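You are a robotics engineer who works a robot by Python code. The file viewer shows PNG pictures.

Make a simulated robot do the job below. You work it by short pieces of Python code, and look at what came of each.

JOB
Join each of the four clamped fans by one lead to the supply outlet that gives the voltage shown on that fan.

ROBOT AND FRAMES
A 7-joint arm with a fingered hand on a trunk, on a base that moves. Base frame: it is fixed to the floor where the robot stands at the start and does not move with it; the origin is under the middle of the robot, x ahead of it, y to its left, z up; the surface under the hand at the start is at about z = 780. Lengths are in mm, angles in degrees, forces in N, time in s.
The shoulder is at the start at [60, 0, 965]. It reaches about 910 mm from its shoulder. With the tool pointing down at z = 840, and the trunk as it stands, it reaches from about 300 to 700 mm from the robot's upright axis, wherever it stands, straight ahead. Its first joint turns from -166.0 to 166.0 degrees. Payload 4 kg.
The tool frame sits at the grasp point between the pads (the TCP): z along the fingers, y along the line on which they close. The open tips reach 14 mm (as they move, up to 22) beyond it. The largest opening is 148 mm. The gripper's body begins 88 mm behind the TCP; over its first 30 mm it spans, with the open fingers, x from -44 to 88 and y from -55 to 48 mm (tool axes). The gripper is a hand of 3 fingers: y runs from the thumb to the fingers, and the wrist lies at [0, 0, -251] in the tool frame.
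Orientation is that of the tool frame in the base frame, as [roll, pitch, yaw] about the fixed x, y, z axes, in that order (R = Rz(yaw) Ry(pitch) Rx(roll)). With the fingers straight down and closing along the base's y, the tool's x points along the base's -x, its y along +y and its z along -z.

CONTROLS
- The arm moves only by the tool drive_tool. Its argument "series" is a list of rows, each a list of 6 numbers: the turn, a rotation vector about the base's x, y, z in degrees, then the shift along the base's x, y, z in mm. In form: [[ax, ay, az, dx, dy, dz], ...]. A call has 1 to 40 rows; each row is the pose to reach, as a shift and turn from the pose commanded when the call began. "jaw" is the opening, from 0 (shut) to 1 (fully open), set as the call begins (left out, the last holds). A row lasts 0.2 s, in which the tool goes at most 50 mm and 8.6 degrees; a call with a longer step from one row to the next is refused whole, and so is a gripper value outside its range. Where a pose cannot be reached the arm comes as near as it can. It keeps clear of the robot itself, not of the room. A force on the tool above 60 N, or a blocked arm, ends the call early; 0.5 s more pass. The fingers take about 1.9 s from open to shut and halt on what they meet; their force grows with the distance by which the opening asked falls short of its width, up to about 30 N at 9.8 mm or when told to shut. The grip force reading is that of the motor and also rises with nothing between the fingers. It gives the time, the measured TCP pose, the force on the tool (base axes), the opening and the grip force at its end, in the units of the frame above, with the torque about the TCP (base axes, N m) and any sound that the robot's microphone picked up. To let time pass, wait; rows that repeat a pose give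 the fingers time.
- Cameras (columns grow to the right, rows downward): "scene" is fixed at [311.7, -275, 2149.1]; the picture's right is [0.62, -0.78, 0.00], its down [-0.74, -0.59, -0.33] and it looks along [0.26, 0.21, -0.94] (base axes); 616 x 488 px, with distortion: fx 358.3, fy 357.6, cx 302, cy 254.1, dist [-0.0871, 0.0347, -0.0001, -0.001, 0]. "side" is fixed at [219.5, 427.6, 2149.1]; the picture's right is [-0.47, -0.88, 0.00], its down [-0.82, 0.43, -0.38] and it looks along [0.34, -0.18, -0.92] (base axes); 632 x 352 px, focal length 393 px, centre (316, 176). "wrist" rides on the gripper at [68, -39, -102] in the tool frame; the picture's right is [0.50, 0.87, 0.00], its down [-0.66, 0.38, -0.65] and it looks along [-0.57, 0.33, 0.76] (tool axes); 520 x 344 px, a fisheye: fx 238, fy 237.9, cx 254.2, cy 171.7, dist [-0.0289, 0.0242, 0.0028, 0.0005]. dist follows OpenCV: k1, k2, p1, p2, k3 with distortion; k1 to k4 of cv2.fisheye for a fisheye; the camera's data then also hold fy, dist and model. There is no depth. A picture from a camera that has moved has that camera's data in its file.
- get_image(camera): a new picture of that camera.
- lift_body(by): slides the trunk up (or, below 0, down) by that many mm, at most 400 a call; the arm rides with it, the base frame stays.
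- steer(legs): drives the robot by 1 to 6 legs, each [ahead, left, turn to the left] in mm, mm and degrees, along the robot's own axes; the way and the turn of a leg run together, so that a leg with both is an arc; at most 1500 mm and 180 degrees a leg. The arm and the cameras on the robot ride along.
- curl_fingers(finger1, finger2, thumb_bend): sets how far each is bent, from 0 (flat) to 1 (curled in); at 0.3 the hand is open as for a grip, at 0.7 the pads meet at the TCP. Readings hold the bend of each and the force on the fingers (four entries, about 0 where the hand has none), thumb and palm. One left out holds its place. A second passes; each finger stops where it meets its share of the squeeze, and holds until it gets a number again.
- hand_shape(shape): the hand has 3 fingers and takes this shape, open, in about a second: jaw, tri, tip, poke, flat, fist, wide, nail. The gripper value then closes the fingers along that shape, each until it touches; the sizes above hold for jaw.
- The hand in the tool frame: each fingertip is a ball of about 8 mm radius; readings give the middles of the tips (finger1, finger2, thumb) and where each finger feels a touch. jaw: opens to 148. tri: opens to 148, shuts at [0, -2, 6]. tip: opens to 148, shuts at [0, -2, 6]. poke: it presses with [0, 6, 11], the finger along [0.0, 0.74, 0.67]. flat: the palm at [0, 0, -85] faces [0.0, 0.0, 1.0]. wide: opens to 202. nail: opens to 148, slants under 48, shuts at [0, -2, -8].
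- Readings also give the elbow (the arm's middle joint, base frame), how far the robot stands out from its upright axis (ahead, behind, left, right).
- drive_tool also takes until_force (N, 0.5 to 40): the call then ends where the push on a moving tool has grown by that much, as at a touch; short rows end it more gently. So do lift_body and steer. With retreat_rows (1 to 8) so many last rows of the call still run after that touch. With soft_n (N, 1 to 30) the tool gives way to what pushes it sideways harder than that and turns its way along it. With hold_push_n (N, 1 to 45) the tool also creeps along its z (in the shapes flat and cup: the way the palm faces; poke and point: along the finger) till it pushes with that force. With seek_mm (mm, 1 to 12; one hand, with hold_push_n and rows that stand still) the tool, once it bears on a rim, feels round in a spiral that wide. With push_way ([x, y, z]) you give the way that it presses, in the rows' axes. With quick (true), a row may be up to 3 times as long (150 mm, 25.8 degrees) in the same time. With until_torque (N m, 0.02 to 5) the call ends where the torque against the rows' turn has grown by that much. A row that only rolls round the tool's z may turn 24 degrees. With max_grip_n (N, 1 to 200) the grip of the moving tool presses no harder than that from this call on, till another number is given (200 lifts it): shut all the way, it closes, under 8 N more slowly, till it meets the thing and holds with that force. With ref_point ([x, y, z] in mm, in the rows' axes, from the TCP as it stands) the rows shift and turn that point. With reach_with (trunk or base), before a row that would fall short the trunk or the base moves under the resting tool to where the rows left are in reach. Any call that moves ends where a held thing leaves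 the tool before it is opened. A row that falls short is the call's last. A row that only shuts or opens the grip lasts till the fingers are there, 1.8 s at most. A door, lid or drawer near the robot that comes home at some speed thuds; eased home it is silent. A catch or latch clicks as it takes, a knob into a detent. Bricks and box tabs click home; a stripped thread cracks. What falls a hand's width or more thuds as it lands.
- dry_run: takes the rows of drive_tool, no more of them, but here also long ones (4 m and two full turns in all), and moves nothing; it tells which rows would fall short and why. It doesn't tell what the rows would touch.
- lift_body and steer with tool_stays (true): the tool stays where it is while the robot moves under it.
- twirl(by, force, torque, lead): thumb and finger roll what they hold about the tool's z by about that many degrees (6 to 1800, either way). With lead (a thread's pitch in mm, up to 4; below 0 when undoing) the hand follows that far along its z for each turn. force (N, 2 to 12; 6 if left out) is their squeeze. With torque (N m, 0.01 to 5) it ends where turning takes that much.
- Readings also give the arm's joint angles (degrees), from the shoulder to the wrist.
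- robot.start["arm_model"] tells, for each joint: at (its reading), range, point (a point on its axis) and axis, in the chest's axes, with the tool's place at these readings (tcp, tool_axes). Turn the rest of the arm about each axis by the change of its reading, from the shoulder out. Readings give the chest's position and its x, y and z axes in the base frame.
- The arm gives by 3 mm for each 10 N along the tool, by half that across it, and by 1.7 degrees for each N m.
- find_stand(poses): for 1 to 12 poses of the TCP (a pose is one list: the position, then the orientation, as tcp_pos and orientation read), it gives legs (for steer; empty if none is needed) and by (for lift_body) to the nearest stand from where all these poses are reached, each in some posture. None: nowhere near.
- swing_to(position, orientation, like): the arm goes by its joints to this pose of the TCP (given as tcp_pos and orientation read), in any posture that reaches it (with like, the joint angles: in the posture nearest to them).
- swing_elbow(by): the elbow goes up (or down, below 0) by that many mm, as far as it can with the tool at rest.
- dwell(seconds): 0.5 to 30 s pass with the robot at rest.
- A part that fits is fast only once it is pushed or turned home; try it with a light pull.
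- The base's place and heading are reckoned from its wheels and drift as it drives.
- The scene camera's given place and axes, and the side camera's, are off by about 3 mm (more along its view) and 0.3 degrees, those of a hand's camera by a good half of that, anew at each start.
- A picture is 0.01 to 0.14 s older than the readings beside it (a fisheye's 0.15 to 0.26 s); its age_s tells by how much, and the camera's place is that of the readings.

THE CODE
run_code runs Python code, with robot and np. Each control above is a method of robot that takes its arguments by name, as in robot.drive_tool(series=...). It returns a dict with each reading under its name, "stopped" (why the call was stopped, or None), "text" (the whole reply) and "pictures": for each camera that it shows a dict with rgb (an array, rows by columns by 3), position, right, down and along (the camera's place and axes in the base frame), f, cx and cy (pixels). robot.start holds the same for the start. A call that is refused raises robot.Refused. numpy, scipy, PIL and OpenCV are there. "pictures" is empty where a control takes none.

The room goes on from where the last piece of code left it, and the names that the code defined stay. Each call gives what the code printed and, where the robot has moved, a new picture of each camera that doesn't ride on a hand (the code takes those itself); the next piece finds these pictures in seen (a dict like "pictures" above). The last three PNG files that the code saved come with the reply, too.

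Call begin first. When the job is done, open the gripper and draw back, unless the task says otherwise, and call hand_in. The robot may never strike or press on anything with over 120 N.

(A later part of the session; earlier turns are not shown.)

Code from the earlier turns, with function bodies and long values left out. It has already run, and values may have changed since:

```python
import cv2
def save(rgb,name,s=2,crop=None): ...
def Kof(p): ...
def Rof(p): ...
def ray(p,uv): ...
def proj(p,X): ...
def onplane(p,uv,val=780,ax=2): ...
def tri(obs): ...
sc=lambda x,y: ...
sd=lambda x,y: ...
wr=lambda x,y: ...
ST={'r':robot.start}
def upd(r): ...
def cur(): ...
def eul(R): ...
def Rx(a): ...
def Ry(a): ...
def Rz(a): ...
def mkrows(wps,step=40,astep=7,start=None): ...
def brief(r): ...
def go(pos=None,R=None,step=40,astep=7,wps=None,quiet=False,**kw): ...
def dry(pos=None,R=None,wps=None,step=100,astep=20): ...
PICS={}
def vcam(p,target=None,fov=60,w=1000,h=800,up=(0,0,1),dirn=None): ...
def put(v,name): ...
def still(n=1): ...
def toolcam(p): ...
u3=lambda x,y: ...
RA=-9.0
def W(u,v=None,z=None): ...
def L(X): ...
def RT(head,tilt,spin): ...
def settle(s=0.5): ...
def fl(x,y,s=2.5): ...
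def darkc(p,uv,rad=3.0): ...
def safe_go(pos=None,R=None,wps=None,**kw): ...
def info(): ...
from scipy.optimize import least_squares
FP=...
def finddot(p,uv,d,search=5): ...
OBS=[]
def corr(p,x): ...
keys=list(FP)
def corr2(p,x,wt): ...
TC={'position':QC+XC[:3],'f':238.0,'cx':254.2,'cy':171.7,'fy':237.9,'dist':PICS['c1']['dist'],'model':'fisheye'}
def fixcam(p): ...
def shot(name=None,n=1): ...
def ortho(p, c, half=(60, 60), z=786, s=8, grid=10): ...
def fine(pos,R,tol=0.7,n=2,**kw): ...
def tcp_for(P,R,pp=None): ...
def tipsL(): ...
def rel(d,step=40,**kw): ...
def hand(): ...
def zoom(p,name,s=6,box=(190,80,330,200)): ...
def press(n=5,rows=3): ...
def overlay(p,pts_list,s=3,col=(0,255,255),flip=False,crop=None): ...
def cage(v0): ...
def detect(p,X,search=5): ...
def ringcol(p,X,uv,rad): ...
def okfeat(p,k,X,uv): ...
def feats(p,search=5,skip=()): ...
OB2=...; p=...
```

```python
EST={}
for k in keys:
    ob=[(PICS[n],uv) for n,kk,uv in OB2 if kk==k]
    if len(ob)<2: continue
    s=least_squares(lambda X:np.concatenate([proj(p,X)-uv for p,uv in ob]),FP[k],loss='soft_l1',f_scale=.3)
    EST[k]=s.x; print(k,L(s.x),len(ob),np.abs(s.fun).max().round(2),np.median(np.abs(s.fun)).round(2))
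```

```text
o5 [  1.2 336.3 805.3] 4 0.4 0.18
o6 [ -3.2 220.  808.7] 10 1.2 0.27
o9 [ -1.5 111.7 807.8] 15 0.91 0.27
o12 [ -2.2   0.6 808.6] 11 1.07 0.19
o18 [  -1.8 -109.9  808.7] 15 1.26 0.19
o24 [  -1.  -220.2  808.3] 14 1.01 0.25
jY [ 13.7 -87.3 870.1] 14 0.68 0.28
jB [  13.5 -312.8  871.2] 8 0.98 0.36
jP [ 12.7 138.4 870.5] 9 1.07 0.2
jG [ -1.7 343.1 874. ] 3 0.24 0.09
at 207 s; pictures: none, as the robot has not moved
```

```python
RO=W(-1.6,0.6,0); RO0=RO.copy(); RA0=RA
def L0(X): return (np.array(X,float)-RO0)@Rz(RA0)
def W0_(a): return RO0+np.array(a,float)@Rz(RA0).T
FL={'o5':(0,331.8,808.5),'o6':(0,221.2,808.5),'o9':(0,110.6,808.5),'o12':(0,0,808.5),'o18':(0,-110.6,808.5),'o24':(0,-221.2,808.5),'jB':(15,-313.6,870.5),'jY':(15,-87.9,870.5),'jP':(15,137.8,870.5),'jG':(15,363.5,870.5)}
FANV={k:FL['j'+k][1]+30 for k in 'BYPG'}
USED=set()
def setFP():
    global FP; FP={k:W(v) for k,v in FL.items()}
setFP()
def register(pics,search=5,sig=(10,10,1.0),apply=True):
    global RO,RA
    ob=[(p,k,uv) for p in pics for k,uv in feats(p,search,USED).items()]
    RO_,RA_=RO.copy(),RA
    c=np.mean([L(p['position']) for p in pics],0); c=np.array([0,c[1],0])
    def X(x,k): return RO_+(c+np.r_[x[:2],0]+(np.array(FL[k])-c)@Rz(x[2]).T)@Rz(RA_).T
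    f=lambda x:np.r_[np.concatenate([proj(p,X(x,k))-uv for p,k,uv in ob]),x/np.array(sig)*.4]
    s=least_squares(f,np.zeros(3),loss='soft_l1',f_scale=.5)
    print('reg',[k for p,k,uv in ob],np.round(s.x,2).tolist(),'res med/max',np.median(np.abs(s.fun[:-3])).round(2),np.abs(s.fun[:-3]).max().round(2))
    if apply:
        RO=RO_+(c+np.r_[s.x[:2],0]-c@Rz(s.x[2]).T)@Rz(RA_).T; RA=RA_+s.x[2]; setFP()
def base_to(u=None,v=None,turn=0,**kw):
    x,y,h=ST['r']['robot x, y, heading']; l=L([x,y,0]); t=W(l[0] if u is None else u,l[1] if v is None else v,0)
    d=Rz(-h)@(t-[x,y,0]); r=upd(robot.steer(legs=[[float(d[0]),float(d[1]),turn]],**kw)); brief(r)
    x,y,h=r['robot x, y, heading']; print('base L',L([x,y,0]),h); return r
r=upd(robot.hand_shape(shape='jaw')); r=upd(robot.drive_tool(series=still(1),jaw=0.35))
go(W(-150,-20,900),RT(0,20,-30))
base_to(u=-820); info()
```

```text
t 212.0 pos [572.9, -41.6, 901.4] ori [-169.6, 17.3, -157.0] F [0.7, 0.2, 0.0] w 52.3 gf 0.1 stop: None
t 213.2 pos [474.5, -27.7, 900.5] ori [-169.7, 17.4, -157.2] F [-0.3, 0.0, 0.3] w 52.3 gf 0.0 stop: None
base L [-822.5  -67.5    0. ] 0.3
L tcp [-250.3  -21.9  900.5] elbow [-627.7  -67.8 1272.5] wrist [-336.7  -22.6 1136.2] q [16.5, 17.8, 15.1, 104.5, -10.5, 38.6, -107.1] base [-97.8, 16.7, 0.3]
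at 213 s; pictures: scene, side
```

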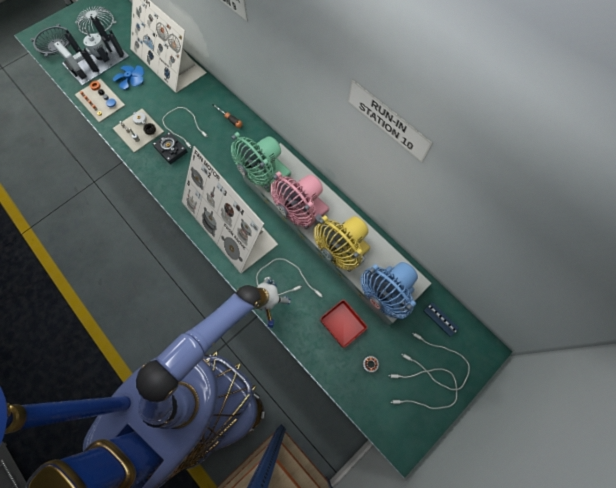

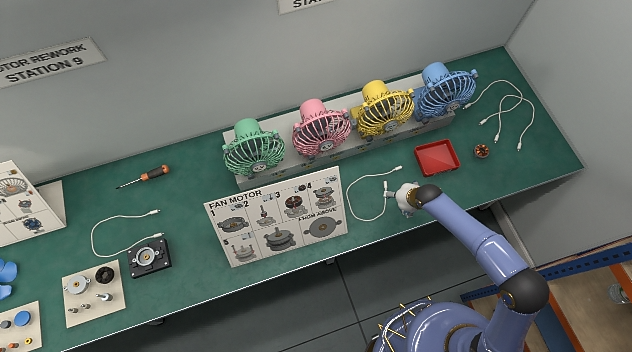

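```python
safe_go(wps=[(W(-190,-22,880),RT(-19,35,-60)),(W(-160,-30,850),RT(-19,60,-90))]); settle(); info()
p=shot('p1'); register([p],8); save(p['rgb'],'a.png',2.5); put(ortho(p,(-160,-30),(40,50),s=10),'b.png')
```

```text
t 215.6 pos [562.9, -49.4, 850.4] ori [-119.9, 0.0, -118.1] F [0.1, 0.5, -0.2] w 52.4 gf 0.2 stop: None
L tcp [-159.6  -29.4  850. ] elbow [-573.2   44.5 1225.4] wrist [-365.3   41.6  975.1] q [-22.7, 33.9, -21.0, 116.0, -130.4, 28.5, -17.7] base [-98.0, 16.7, 0.3]
reg ['o6', 'o9', 'o18', 'jY'] [3.05, -0.42, 0.4] res med/max 0.28 0.85
at 216 s; pictures: scene, side, a.png, b.png
```

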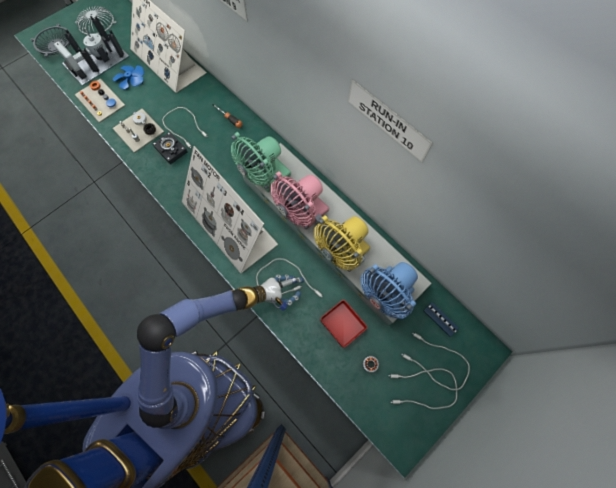

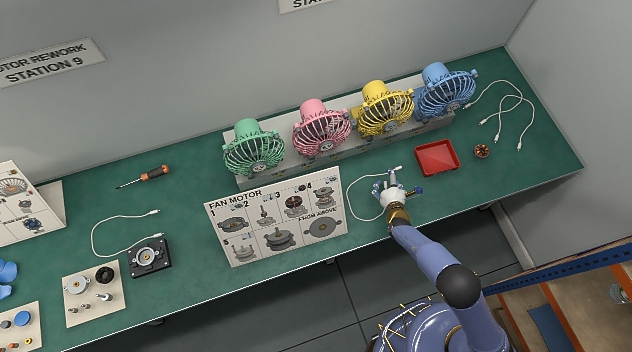

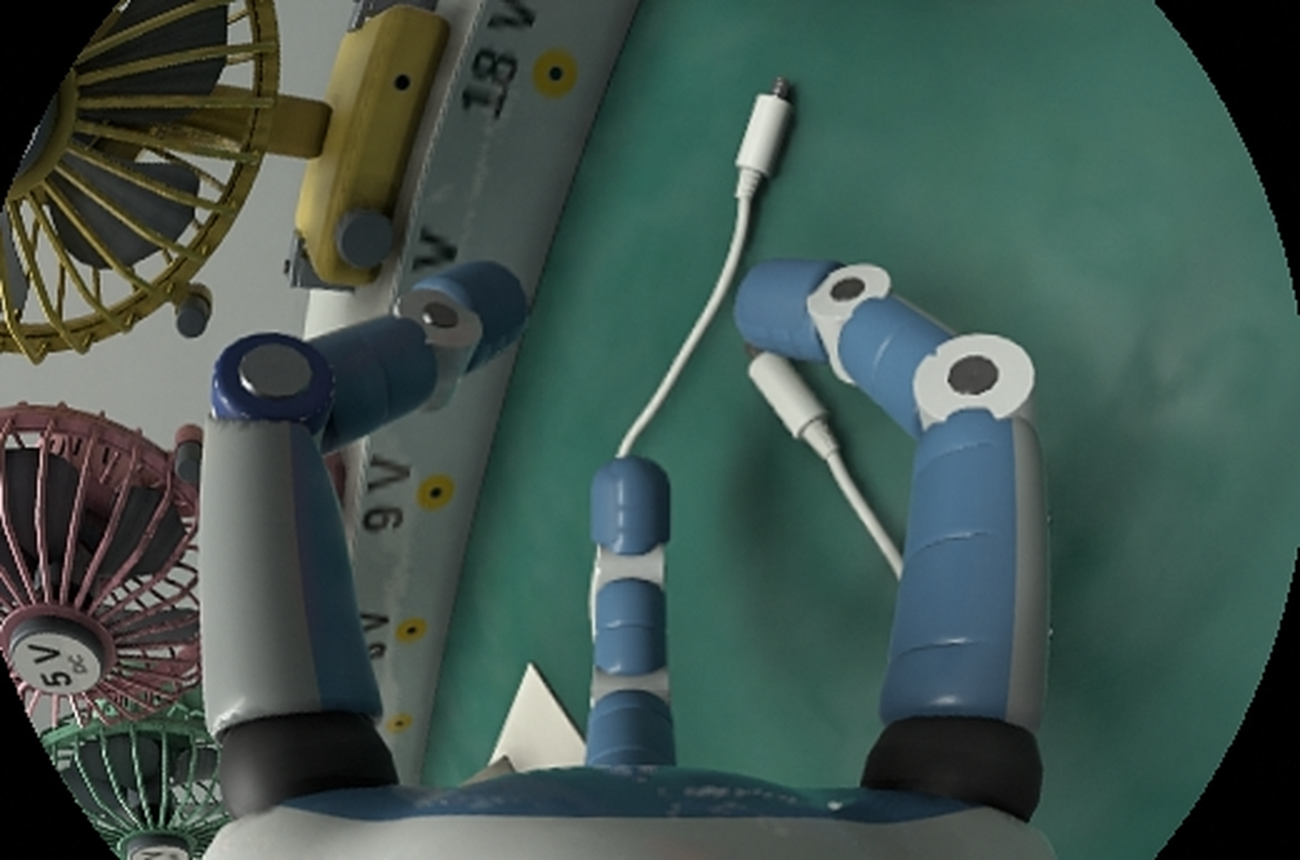

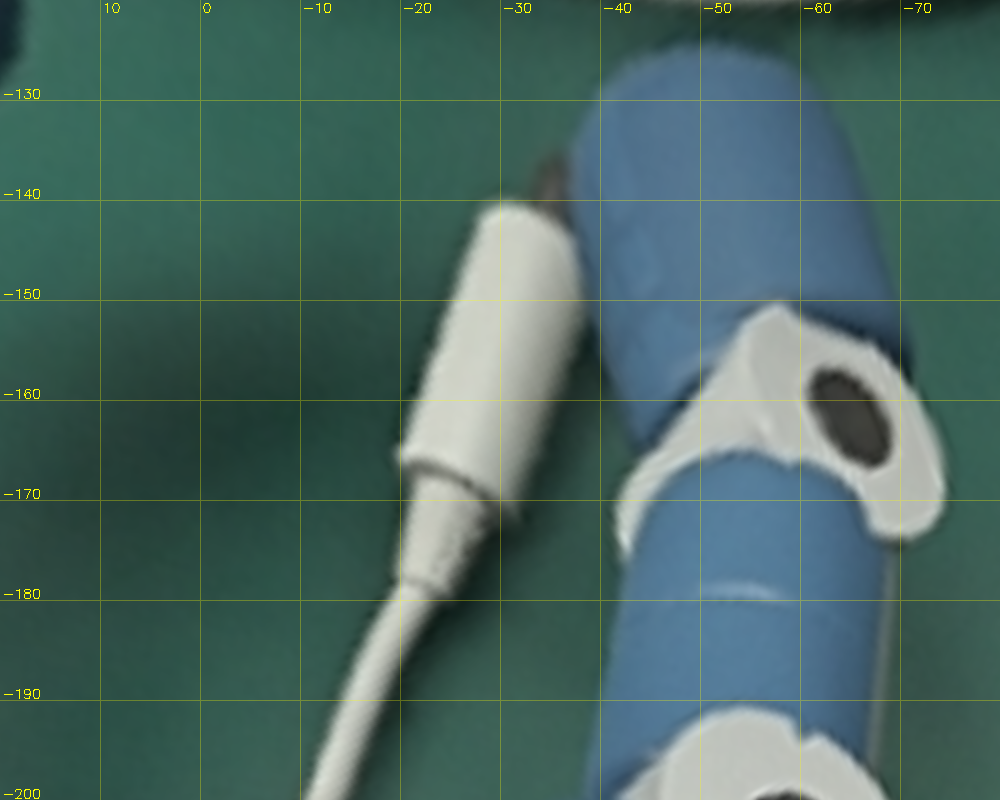

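```python
r=upd(robot.curl_fingers(finger1=0.625,finger2=0.625,thumb_bend=0.55))
r=upd(robot.drive_tool(series=still(1),max_grip_n=8))
R=RT(-17.4,60,-90); P=W(-159.7,-28.2,800)
safe_go(tcp_for(P,R),R,step=15); fine(tcp_for(P,R),R); print(tipsL()[:2].ravel()); info()
r=rel([0,0,-15],step=1,until_force=2); hand(); print(tipsL()[:2].ravel())
p=shot('p2'); zoom(p,'a.png')
for b,dz in [(0.65,-1.5),(0.67,-1.5),(0.69,0)]:
    r=upd(robot.curl_fingers(finger1=b,finger2=b)); print(b); hand()
    r=rel([0,0,dz],quiet=True); hand(); print(tipsL()[:2].ravel(),r['stopped'])
p=shot('p3'); zoom(p,'b.png')
```

```text
t 218.3 pos [563.9, -51.0, 809.5] ori [-119.9, 0.0, -116.1] F [-0.3, 0.5, 0.1] w 36.4 gf 0.1 stop: None
[-169.3  -47.   797.3 -156.9   -9.4  797.8]
L tcp [-161.6  -28.   810.9] elbow [-549.8   38.4 1206.7] wrist [-368.2   37.5  937.5] q [-17.8, 38.4, -16.2, 116.5, -139.5, 32.6, -9.9] base [-98.0, 16.7, 0.3]
t 222.1 pos [563.3, -50.6, 802.2] ori [-120.3, 0.0, -116.2] F [1.1, 0.1, 1.2] w 36.3 gf 1.0 stop: stopped in row 12: the force on the tool changed by as much as was asked; the commanded pose now lies on the row's line, as far along as the tool got
tips [[19.2, 11.5, 5.8], [-19.2, 11.9, 5.6], [1.0, -35.6, 6.0]] bend [0.62, 0.62, 0.55] ff [1.1, 0.5, 0.0, 0.1, 0.1, 0.1] gf 1.0 F [1.1, 0.1, 1.2] touch [[22.1, 18.8, 10.3], [-23.0, 18.9, 10.6], None]
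[-168.3  -47.1  789.3 -157.1  -10.4  789.1]
0.65
tips [[14.1, 8.9, 6.3], [-15.5, 7.0, 6.3], [-0.6, -35.3, 6.3]] bend [0.65, 0.65, 0.55] ff [0.0, 0.1, 0.1, 0.0, 0.0, 0.1] gf 0.1 F [0.6, -0.5, 0.3] touch None
tips [[14.1, 8.9, 6.3], [-14.9, 9.1, 5.9], [-0.6, -35.3, 6.3]] bend [0.65, 0.65, 0.55] ff [0.1, 0.0, 0.1, 0.0, 0.1, 0.0] gf 0.1 F [0.1, 0.3, -0.1] touch None
[-164.4  -41.3  788.2 -156.1  -13.5  788.3] None
0.67
tips [[11.8, 5.3, 5.6], [-11.8, 7.0, 6.4], [-0.6, -35.3, 6.3]] bend [0.67, 0.67, 0.55] ff [1.4, 1.6, 0.0, 0.1, 0.0, 0.0] gf 1.8 F [0.2, -0.3, 0.0] touch [[6.1, 6.8, 7.1], [-6.0, 8.7, 8.1], None]
tips [[13.0, 7.8, 6.6], [-11.6, 5.4, 5.0], [-0.6, -35.3, 6.3]] bend [0.66, 0.68, 0.55] ff [2.8, 1.9, 0.1, 0.0, 0.0, 0.1] gf 2.0 F [0.4, -0.5, 1.4] touch [[7.8, 10.8, 8.4], [-4.8, 8.0, 6.3], None]
[-162.4  -41.4  788.2 -155.1  -17.9  791.1] None
0.69
tips [[12.8, 5.8, 7.9], [-10.1, 4.6, 7.0], [-0.6, -35.3, 6.3]] bend [0.66, 0.68, 0.55] ff [2.2, 2.3, 0.0, 0.0, 0.0, 0.0] gf 2.0 F [-0.7, 0.4, 2.0] touch [[6.9, 8.3, 9.9], [-4.0, 6.6, 8.3], None]
tips [[12.8, 5.8, 7.9], [-10.1, 4.6, 7.0], [-0.6, -35.3, 6.3]] bend [0.66, 0.68, 0.55] ff [2.4, 2.4, 0.0, 0.1, 0.0, 0.1] gf 2.1 F [-0.4, 1.1, 0.8] touch [[5.9, 8.2, 8.3], [-3.6, 7.5, 8.1], None]
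[-160.8  -41.7  789.1 -154.1  -19.8  790.6] None
at 227 s; pictures: scene, side, a.png, b.png
```

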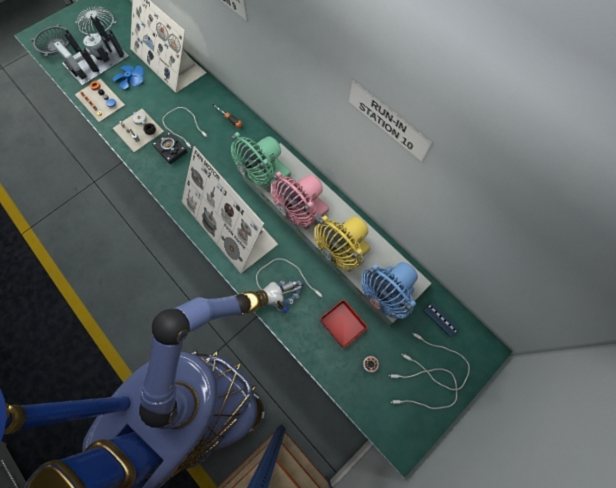

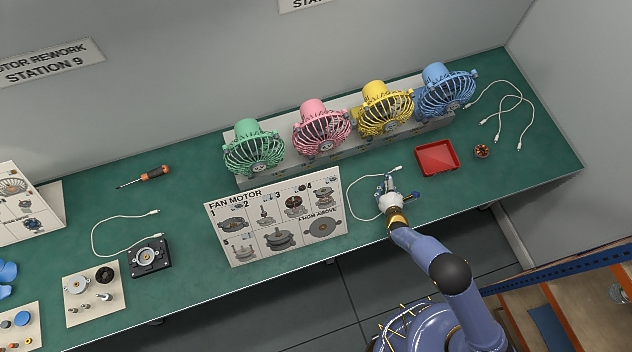

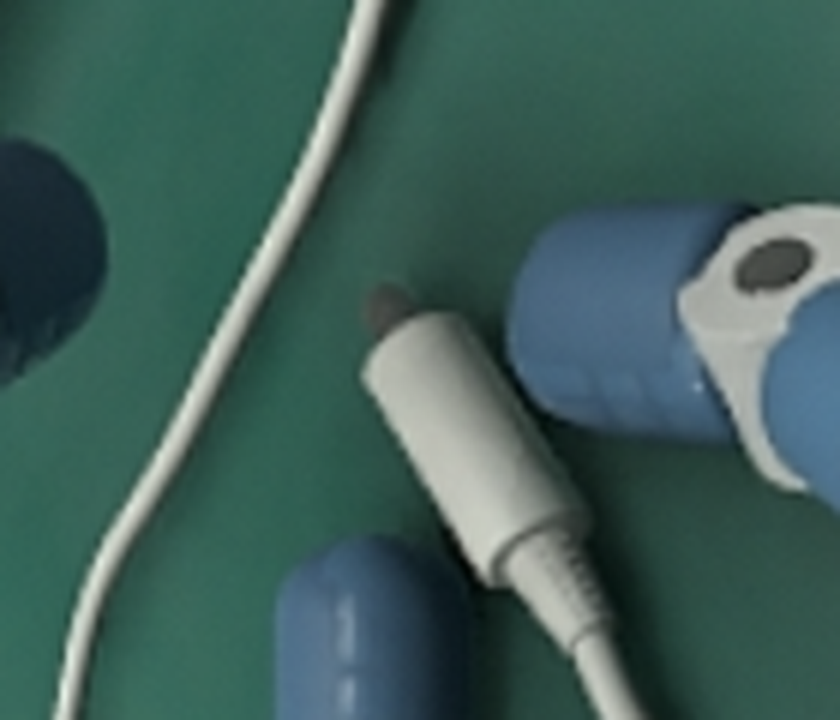

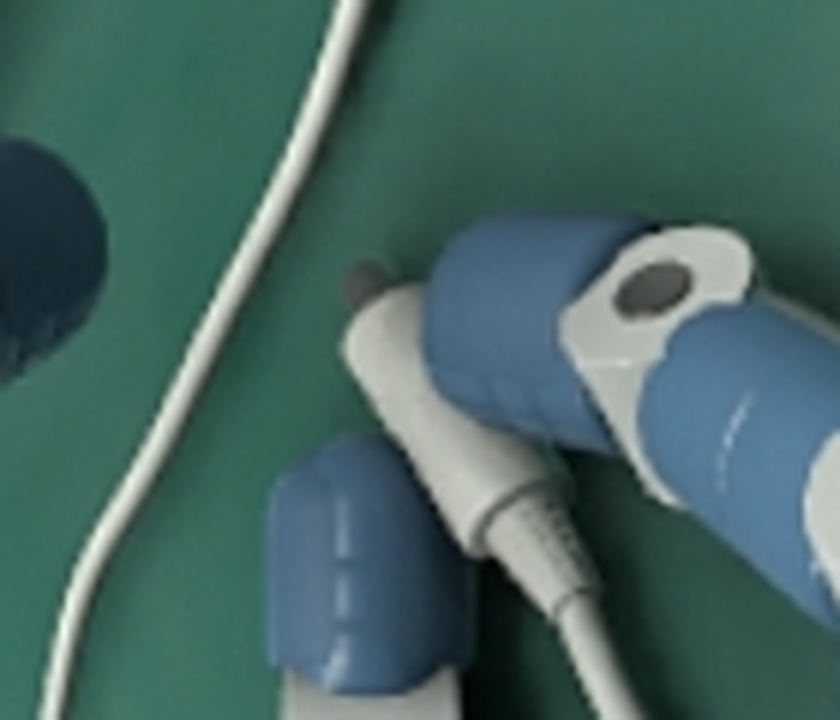

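```python
rel([0,0,6],step=2); hand()
rel([0,0,15],step=3); hand()
p=shot('p4'); zoom(p,'a.png')
R=RT(0,60,-90); P=W(-70,0,811)
safe_go(tcp_for(P,R),R,step=8,astep=2); settle(); hand(); info()
p=shot('p5'); zoom(p,'b.png'); save(p['rgb'],'c.png',2.5)
```

```text
t 227.7 pos [563.5, -49.5, 805.0] ori [-120.3, 0.0, -116.2] F [0.6, 0.9, 0.0] w 29.3 gf 2.1 stop: None
tips [[13.8, 7.0, 7.8], [-9.9, 6.4, 7.2], [-0.6, -35.3, 6.3]] bend [0.65, 0.67, 0.55] ff [2.1, 2.0, 0.0, 0.1, 0.0, 0.0] gf 2.1 F [0.6, 0.9, 0.0] touch [[6.5, 9.9, 9.1], [-4.5, 7.3, 9.1], None]
t 229.1 pos [564.3, -50.3, 819.7] ori [-120.3, 0.0, -116.2] F [1.4, 0.3, 0.2] w 29.3 gf 1.8 stop: None
tips [[13.8, 7.0, 7.8], [-9.9, 6.4, 7.2], [-0.6, -35.3, 6.3]] bend [0.65, 0.67, 0.55] ff [2.0, 1.9, 0.1, 0.0, 0.0, 0.1] gf 1.8 F [1.4, 0.3, 0.2] touch [[7.4, 9.8, 9.5], [-4.6, 8.2, 9.6], None]
t 232.0 pos [656.7, -34.5, 820.9] ori [-120.0, 0.3, -98.7] F [-0.2, 0.0, 0.7] w 29.3 gf 1.9 stop: None
tips [[13.8, 7.0, 7.8], [-9.9, 6.4, 7.2], [0.2, -36.6, 5.8]] bend [0.65, 0.67, 0.55] ff [1.9, 1.9, 0.0, 0.0, 0.0, 0.0] gf 1.9 F [0.1, -0.6, -0.4] touch [[7.2, 8.7, 9.0], [-4.2, 8.1, 8.9], None]
L tcp [-71.9   0.7 820.6] elbow [-510.6  -30.5 1182.9] wrist [-289.3    0.4  946.1] q [3.8, 43.5, 2.2, 99.8, -164.5, 24.1, -12.0] base [-98.0, 16.7, 0.3]
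at 232 s; pictures: scene, side, a.png, b.png, c.png
```

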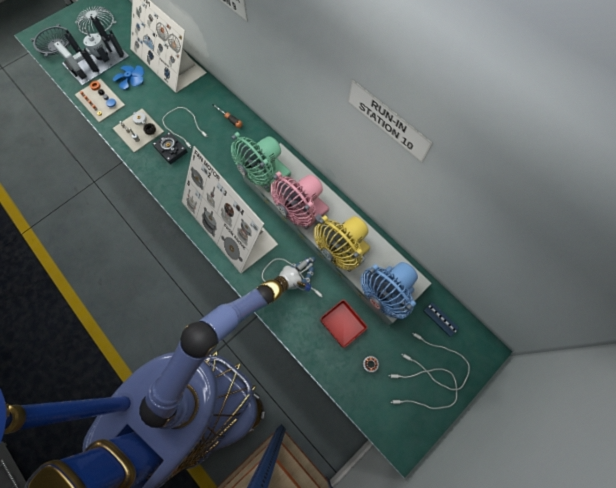

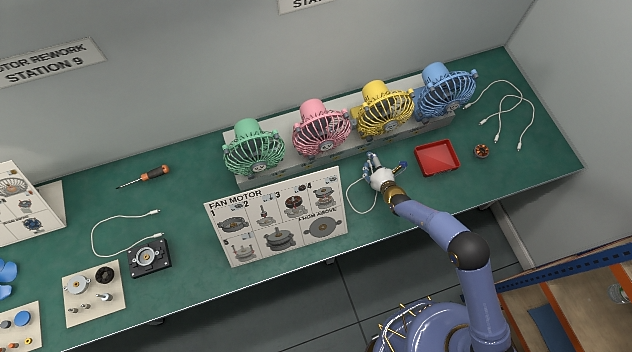

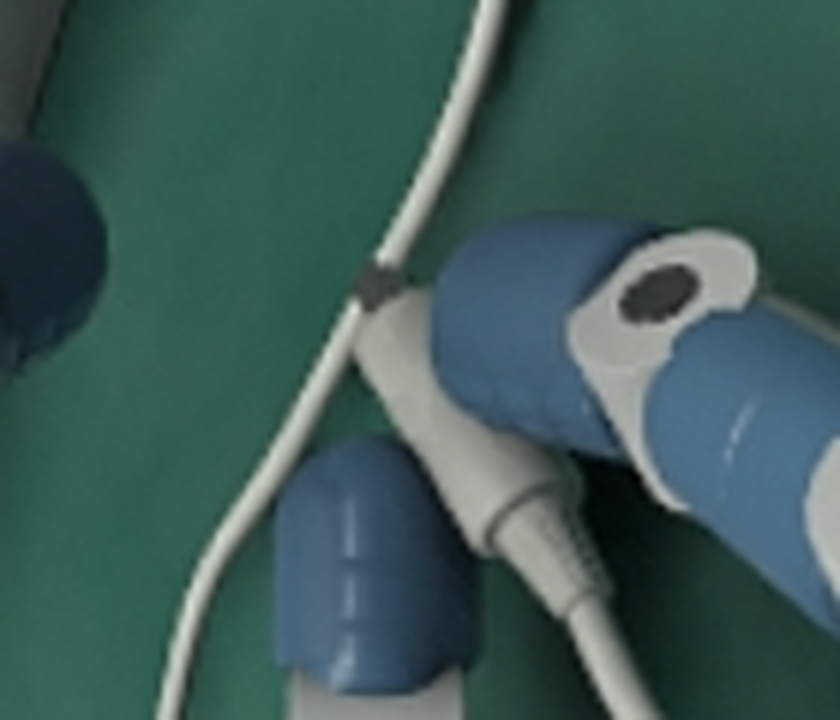

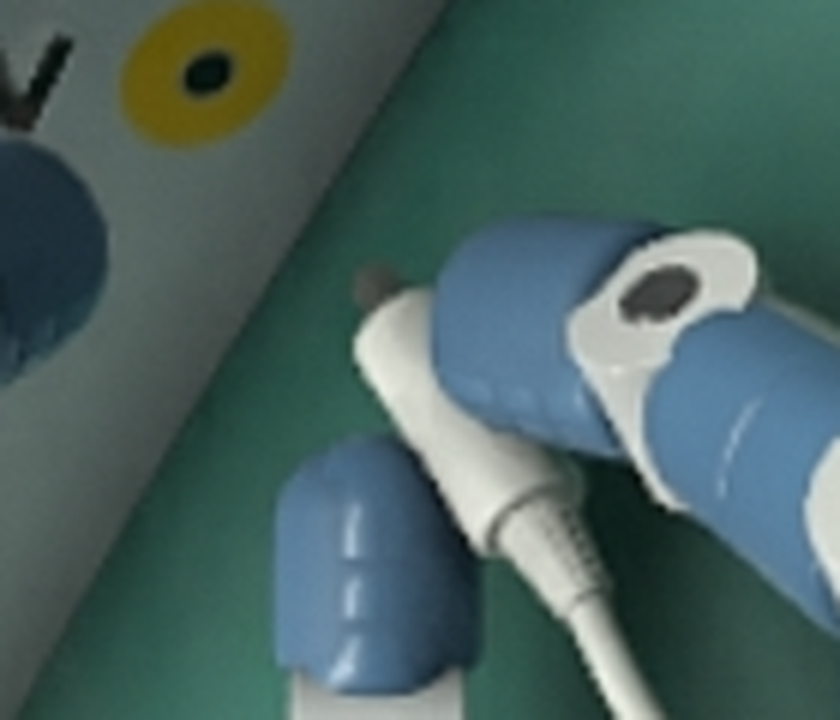

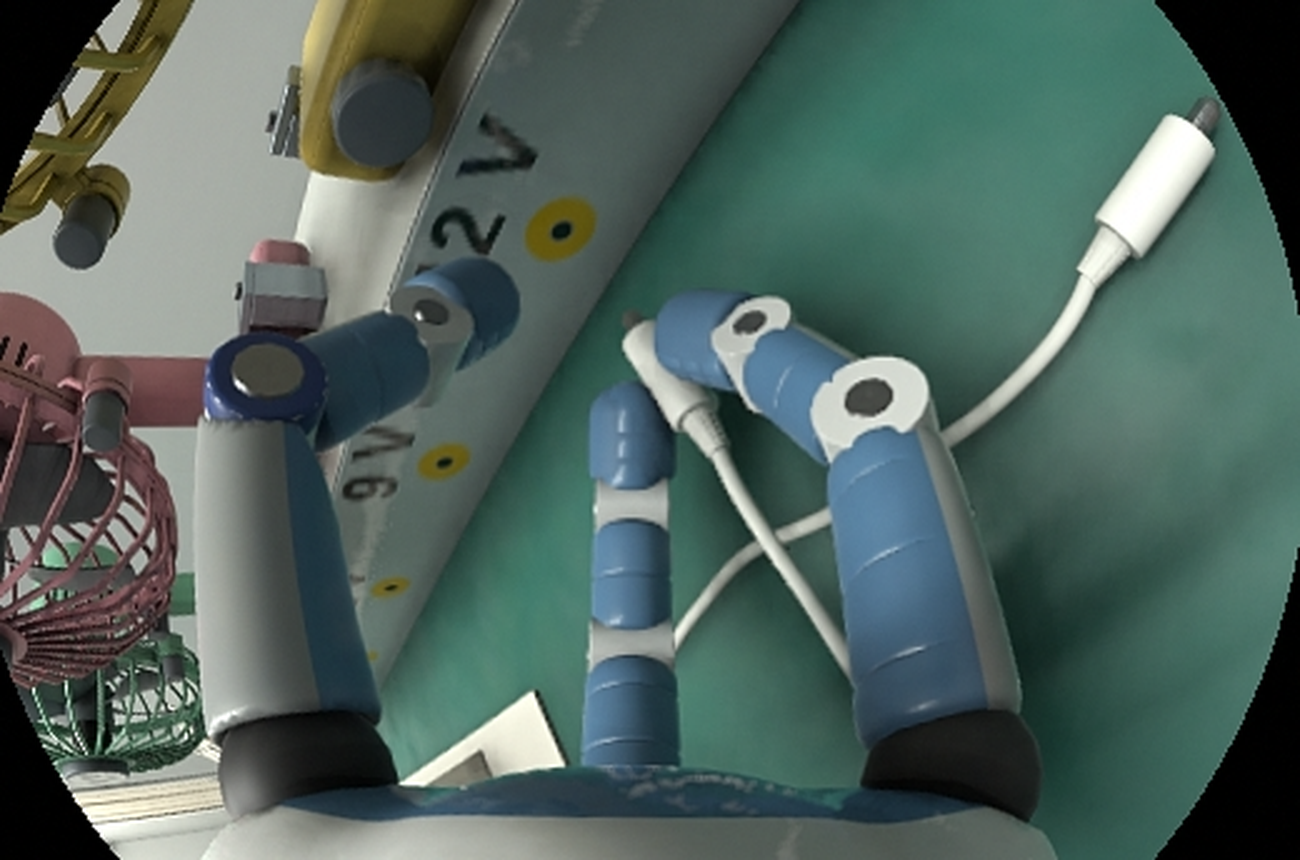

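```python
DIM=dict(Rb=5.5,Lb=26.,Lp=9.,Rp=2.75,Lr=10.,Rr0=3.7,Rr1=2.9)
def plug_contours(cam,Fc,a,D=None):
    """Fc: centre of body's front face, a: unit axis toward the tip. returns 3D contour pts, 3D tangents, labels"""
    D=D or DIM; c=cam['position']; w=c-Fc; wp=w-a*(w@a); dist=np.linalg.norm(wp); e1=wp/dist; e2=np.cross(a,e1)
    P=[];T=[];Lab=[]
    def side(s0,s1,r0,r1,n,lab):
        for sg in(1,-1):
            for t in np.linspace(0,1,n):
                r=r0+(r1-r0)*t; ca=r/dist; P.append(Fc+a*(s0+(s1-s0)*t)+r*(ca*e1+sg*np.sqrt(1-ca*ca)*e2)); T.append(a); Lab.append(lab)
    def arc(s,r,a0,a1,n,lab):
        for t in np.radians(np.linspace(a0,a1,n)):
            P.append(Fc+a*s+r*(np.cos(t)*e1+np.sin(t)*e2)); T.append(-np.sin(t)*e1+np.cos(t)*e2); Lab.append(lab)
    side(-D['Lb']+1.5,-1.5,D['Rb'],D['Rb'],14,'side')
    front=w@a>0
    arc(0,D['Rb'],-75,75,11,'front') if not front else arc(0,D['Rb'],125,235,7,'front')
    if w@a>-D['Lb']: arc(-D['Lb'],D['Rb'],-75,75,11,'rear')
    else: arc(-D['Lb'],D['Rb'],-80,80,11,'rear')
    side(-D['Lb']-D['Lr']+1,-D['Lb']-3,D['Rr1'],D['Rr0'],4,'relief')
    # barrel tip taken as a ball
    Cc=Fc+a*(D['Lp']-D['Rp']); vv=(Cc-c)/np.linalg.norm(Cc-c); f1=a-vv*(a@vv); f1/=np.linalg.norm(f1); f2=np.cross(vv,f1)
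    for t in np.radians(np.linspace(-90,90,11)):
        P.append(Cc+D['Rp']*(np.cos(t)*f1+np.sin(t)*f2)); T.append(-np.sin(t)*f1+np.cos(t)*f2); Lab.append('tip')
    return np.array(P),np.array(T),np.array(Lab)
def samp(img,uv):
    sh=uv.shape[:-1]; q=uv.reshape(1,-1,2).astype(np.float32)
    return cv2.remap(img,q[...,0],q[...,1],cv2.INTER_CUBIC,borderMode=cv2.BORDER_REPLICATE).reshape(*sh,-1)
def bluemask(rgb,grow=2):
    f=cv2.GaussianBlur(rgb.astype(np.float32),(0,0),.7); m=((f[...,2]>1.12*f[...,1])&(f[...,2]>1.3*f[...,0])).astype(np.uint8)
    m=cv2.morphologyEx(m,cv2.MORPH_OPEN,np.ones((2,2),np.uint8))
    return cv2.dilate(m,np.ones((3,3),np.uint8),iterations=grow).astype(np.float32) if grow else m.astype(np.float32)
def edge_obs(cam,rgb,P,T,Lab,rng=2.5,mask=None):
    img=rgb.astype(np.float32); uv=proj(cam,P); t=proj(cam,P+.2*T)-uv; t/=np.linalg.norm(t,axis=1)[:,None]; n=np.c_[-t[:,1],t[:,0]]
    ss=np.arange(-rng,rng+.01,.1); q=uv[:,None]+ss[None,:,None]*n[:,None]
    g=0
    for dt in(-.5,.5): g=g+(samp(img,q+.6*n[:,None]+dt*t[:,None])-samp(img,q-.6*n[:,None]+dt*t[:,None]))/2
    lum=g.mean(2); chrom=g-lum[...,None]
    G=np.sqrt(lum**2+3*(chrom**2).sum(2))*np.exp(-.5*(ss/(1.3*rng))**2)
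    i=G.argmax(1); pk=G.max(1); e=uv+ss[i][:,None]*n
    m=bluemask(rgb,1) if mask is None else mask
    ok=(pk>5)&(i>0)&(i<len(ss)-1)&(samp(m,uv)[:,0]<.3)&(samp(m,e)[:,0]<.3)
    return e,n,ok
def fit_plug(cam,rgb,build,x0,sig,rngs=(3,2,1.5,1.2),mask=None):
    x=np.array(x0,float); x0=x.copy()
    for rng in rngs:
        P,T,Lab=plug_contours(cam,*build(x)); e,n,ok=edge_obs(cam,rgb,P,T,Lab,rng,mask)
        wt=np.where(Lab=='relief',.5,1.)*ok
        def f(y):
            P2=plug_contours(cam,*build(y))[0]
            if len(P2)!=len(P): return np.r_[np.ones(len(P))*3,(y-x0)/sig*.35]
            return np.r_[((proj(cam,P2)-e)*n).sum(1)*wt,(y-x0)/sig*.35]
        s=least_squares(f,x,loss='cauchy',f_scale=.4,diff_step=None,x_scale=np.minimum(sig,2)); x=s.x
    r=s.fun[:len(P)][ok]
    return x,dict(n=int(ok.sum()),rms=float(np.sqrt(np.mean(r**2))) if len(r) else 9,e=e[ok],P=plug_contours(cam,*build(x))[0])
def showfit(cam,rgb,inf,name=None,s=9,half=45,extra=None,center=None):
    uv=proj(cam,inf['P']); c=uv.mean(0) if center is None else center; x0=int(np.clip(c[0]-half,0,520-2*half)); y0=int(np.clip(c[1]-half,0,344-2*half))
    im=cv2.resize(rgb[y0:y0+2*half,x0:x0+2*half],None,fx=s,fy=s,interpolation=cv2.INTER_CUBIC)
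    pt=lambda q:tuple(np.int32(np.round((q-[x0,y0]+.5)*s-.5)))
    for q in uv: cv2.circle(im,pt(q),1,(255,0,0),-1)
    for q in inf['e']: cv2.circle(im,pt(q),1,(0,255,255),-1)
    for q in (extra if extra is not None else []): cv2.drawMarker(im,pt(q),(255,0,255),cv2.MARKER_CROSS,12,1)
    if name: put(im,name)
    return im
def dirL(h,el=0): return np.array([np.cos(np.radians(h))*np.cos(np.radians(el)),np.sin(np.radians(h))*np.cos(np.radians(el)),np.sin(np.radians(el))])
ims=[]
for n,(u,v,h),WW,ra in [('p5',(-109,-118,-88),W,RA),('g2',(-109,-118,-88),W0_,RA0),('g1',(-198,-123.3,-87),W0_,RA0),('p2',(-143.5,-33.3,-17.4),W,RA),('n1',(-164.4,-85.3,-47.4),W0_,RA0),('p1',(-109,-118,-88),W,RA)]:
    p=PICS[n]
    def build(x): 
        D=dict(DIM,Rb=x[3],Lb=x[4],Lp=x[5]); return WW(np.array([x[0],x[1],785.5])),Rz(ra)@dirL(x[2]),D
    x,inf=fit_plug(p,p['rgb'],build,[u,v,h,5.5,26,9],np.array([3,3,5,.5,1,1]),rngs=(4,3,2,1.5,1.2))
    print(n,np.round(x,2).tolist(),inf['n'],round(inf['rms'],2)); ims.append(showfit(p,p['rgb'],inf,s=5,half=50))
put(np.vstack([np.hstack(ims[:3]),np.hstack(ims[3:])]),'a.png')
```

```text
p5 [-110.11, -118.26, -86.57, 5.75, 25.69, 8.28] 48 0.38
g2 [-108.82, -116.79, -86.37, 5.73, 25.91, 9.47] 69 0.16
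g1 [-198.21, -122.77, -86.49, 5.54, 26.04, 9.2] 69 0.27
p2 [-144.75, -34.02, -18.71, 6.07, 26.24, 9.67] 67 0.24
n1 [-165.62, -85.04, -48.33, 5.8, 25.92, 9.15] 69 0.26
p1 [-108.68, -115.59, -86.94, 5.11, 26.13, 6.93] 66 0.26
at 232 s; pictures: a.png
```

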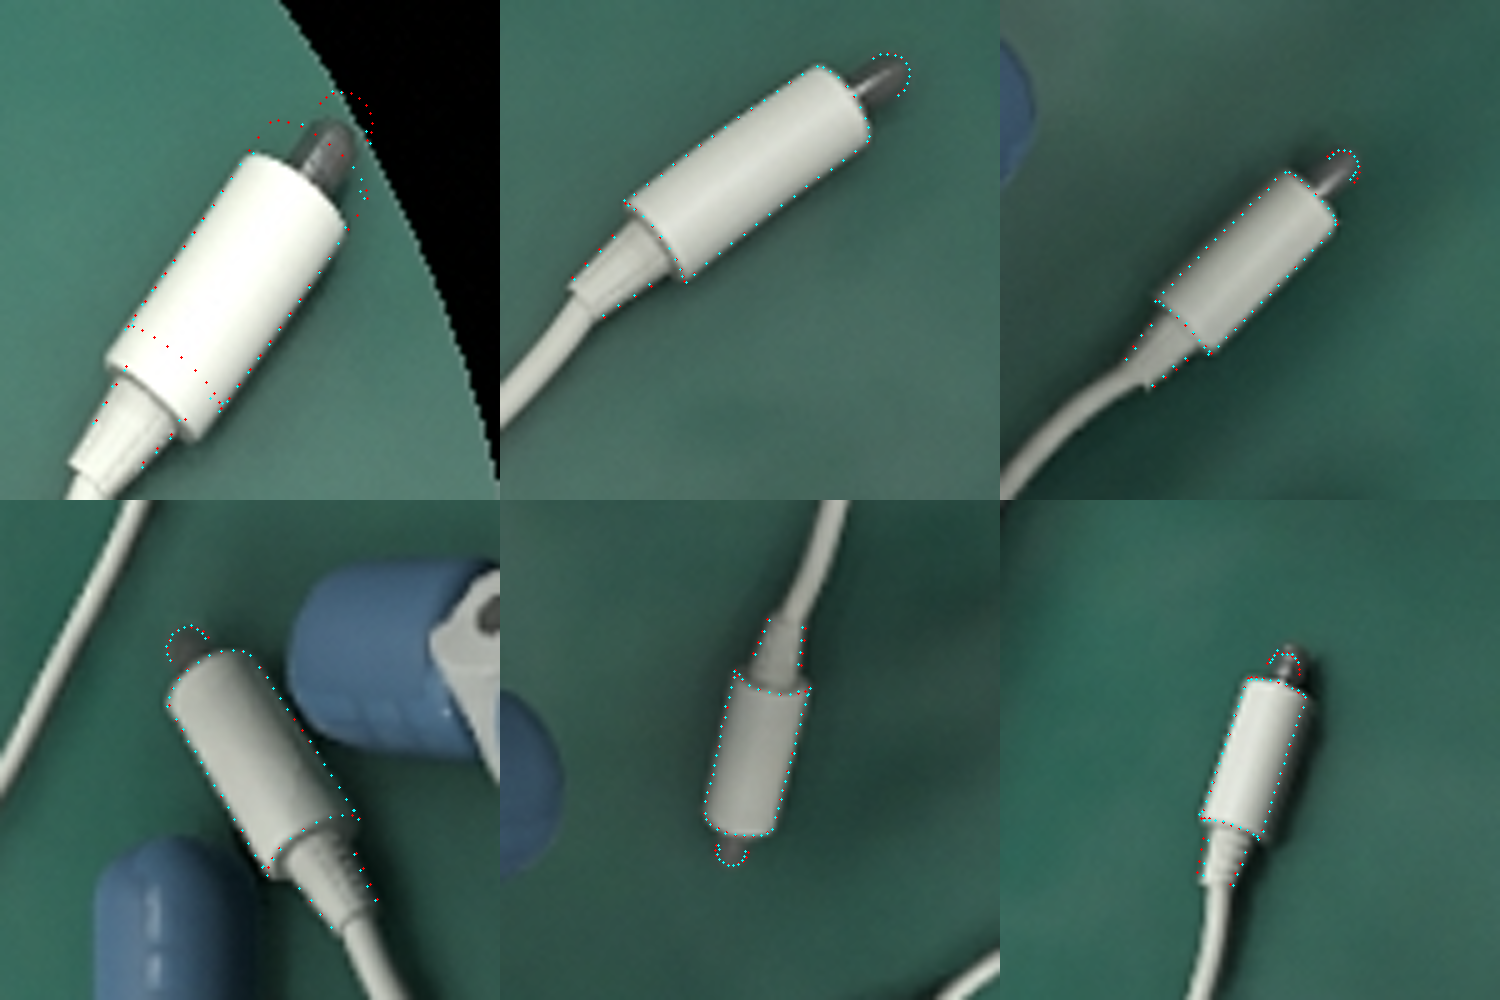

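```python
DIM.update(Rb=5.8,Lp=9.4); ZP=785.8
def fit_table(p,u,v,h,rngs=(4,3,2,1.5,1.2),show=None):
    build=lambda x:(W(x[0],x[1],ZP),Rz(RA)@dirL(x[2]))
    x,inf=fit_plug(p,p['rgb'],build,[u,v,h],np.array([4,4,8.]),rngs)
    print('table fit: front',np.round(x,1).tolist(),inf['n'],round(inf['rms'],2))
    if show: showfit(p,p['rgb'],inf,show)
    return x,inf
def fit_hand(p,F0,a0,sig=(1,1,1,3,3),rngs=(3,2,1.5,1.2),show=None):
    # pose about the pinch point, 16 mm behind the front
    e1=np.cross(a0,[1,0,0]); e1/=np.linalg.norm(e1); e2=np.cross(a0,e1); G0=F0-16*a0
    def build(x):
        a=a0+np.radians(x[3])*e1+np.radians(x[4])*e2; a/=np.linalg.norm(a); return G0+x[:3]+16*a,a
    x,inf=fit_plug(TC,p['rgb'],build,np.zeros(5),np.array(sig,float),rngs)
    Fc,a=build(x); print('hand fit',np.round(x,1).tolist(),inf['n'],round(inf['rms'],2),'F',Fc,'a',np.round(a,3).tolist())
    if show: showfit(TC,p['rgb'],inf,show)
    return Fc,a,inf
p=PICS['p3']; x,inf=fit_table(p,-142,-35,-18,show='a.png')
HF=p['Rt'].T@(W(x[0],x[1],ZP)-p['tcp']); HA=p['Rt'].T@Rz(RA)@dirL(x[2]); print(HF,HA*100)
HF,HA,inf=fit_hand(PICS['p5'],HF,HA,show='b.png')
p=PICS['p5']; register([p],5,sig=(2,2,.2),apply=False)
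print('tip',L(p['tcp']+p['Rt']@(HF+9.4*HA)),'dir',(p['Rt']@HA)@Rz(RA)*100)
```

```text
table fit: front [-143.6, -36.2, -16.7] 45 0.21
[ 1.7  1.5 22.7] [ -1.6 -50.5  86.3]
hand fit [0.5, 1.0, -0.3, 0.2, -0.1] 43 0.19 F [ 2.2  2.5 22.5] a [-0.015, -0.501, 0.865]
reg ['o6', 'o9', 'o12'] [-2.26, 0.58, -0.16] res med/max 0.15 0.22
tip [-43.7  -1.6 807.1] dir [100.    1.3   0.3]
at 232 s; pictures: a.png, b.png
```

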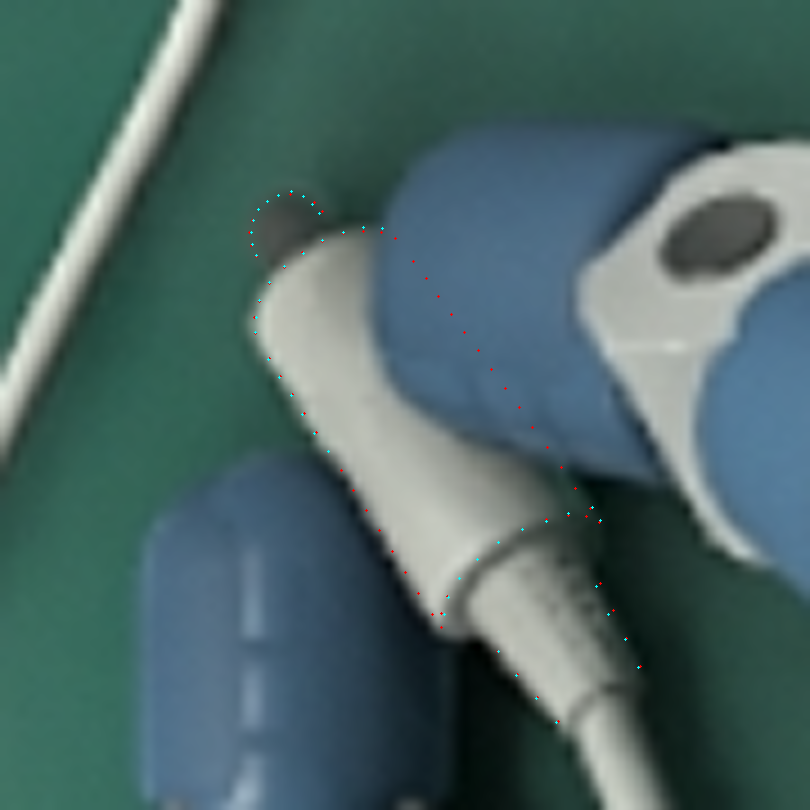

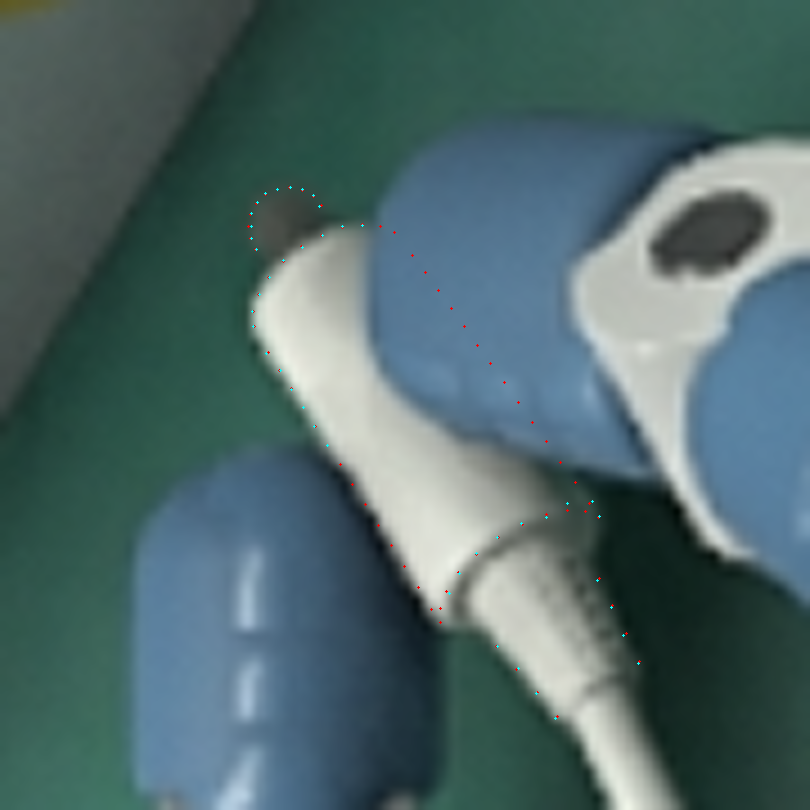

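```python
for b in [0.65,0.69,0.71]:
    r=upd(robot.curl_fingers(thumb_bend=b)); hand()
settle(); hand()
p=shot('p6'); HF,HA,inf=fit_hand(p,HF,HA,show='a.png'); zoom(p,'b.png')
```

```text
tips [[10.5, 6.0, 7.7], [-12.1, 6.1, 6.9], [-0.2, -25.7, 6.9]] bend [0.68, 0.67, 0.62] ff [3.7, 3.6, 0.0, 0.1, 0.0, 0.0] gf 3.4 F [0.0, 0.8, -0.3] touch [[4.4, 7.7, 8.1], [-6.4, 7.7, 8.9], None]
tips [[10.5, 6.0, 7.7], [-10.4, 5.9, 6.3], [0.0, -16.2, 7.4]] bend [0.68, 0.67, 0.67] ff [4.1, 4.0, 0.1, 0.0, 0.0, 0.0] gf 4.4 F [-0.4, -0.8, -0.5] touch [[5.3, 8.3, 8.3], [-5.2, 7.9, 7.9], None]
tips [[10.5, 6.0, 7.7], [-11.4, 7.2, 6.8], [0.3, -6.9, 5.1]] bend [0.67, 0.67, 0.7] ff [3.9, 4.1, 0.1, 0.1, 0.0, 0.0] gf 4.0 F [0.6, 0.3, 0.2] touch [[5.4, 8.2, 8.0], [-5.2, 9.3, 8.2], None]
tips [[10.5, 6.0, 7.7], [-11.4, 7.2, 6.8], [0.3, -6.9, 5.1]] bend [0.67, 0.67, 0.7] ff [3.9, 4.0, 0.0, 0.0, 0.0, 0.1] gf 4.0 F [0.3, 0.1, -0.9] touch [[4.7, 7.6, 7.3], [-5.2, 9.3, 7.9], None]
hand fit [-1.6, 0.7, -0.2, -2.4, -0.5] 28 0.26 F [ 0.8  2.6 21.9] a [-0.006, -0.537, 0.844]
at 236 s; pictures: scene, side, a.png, b.png
```

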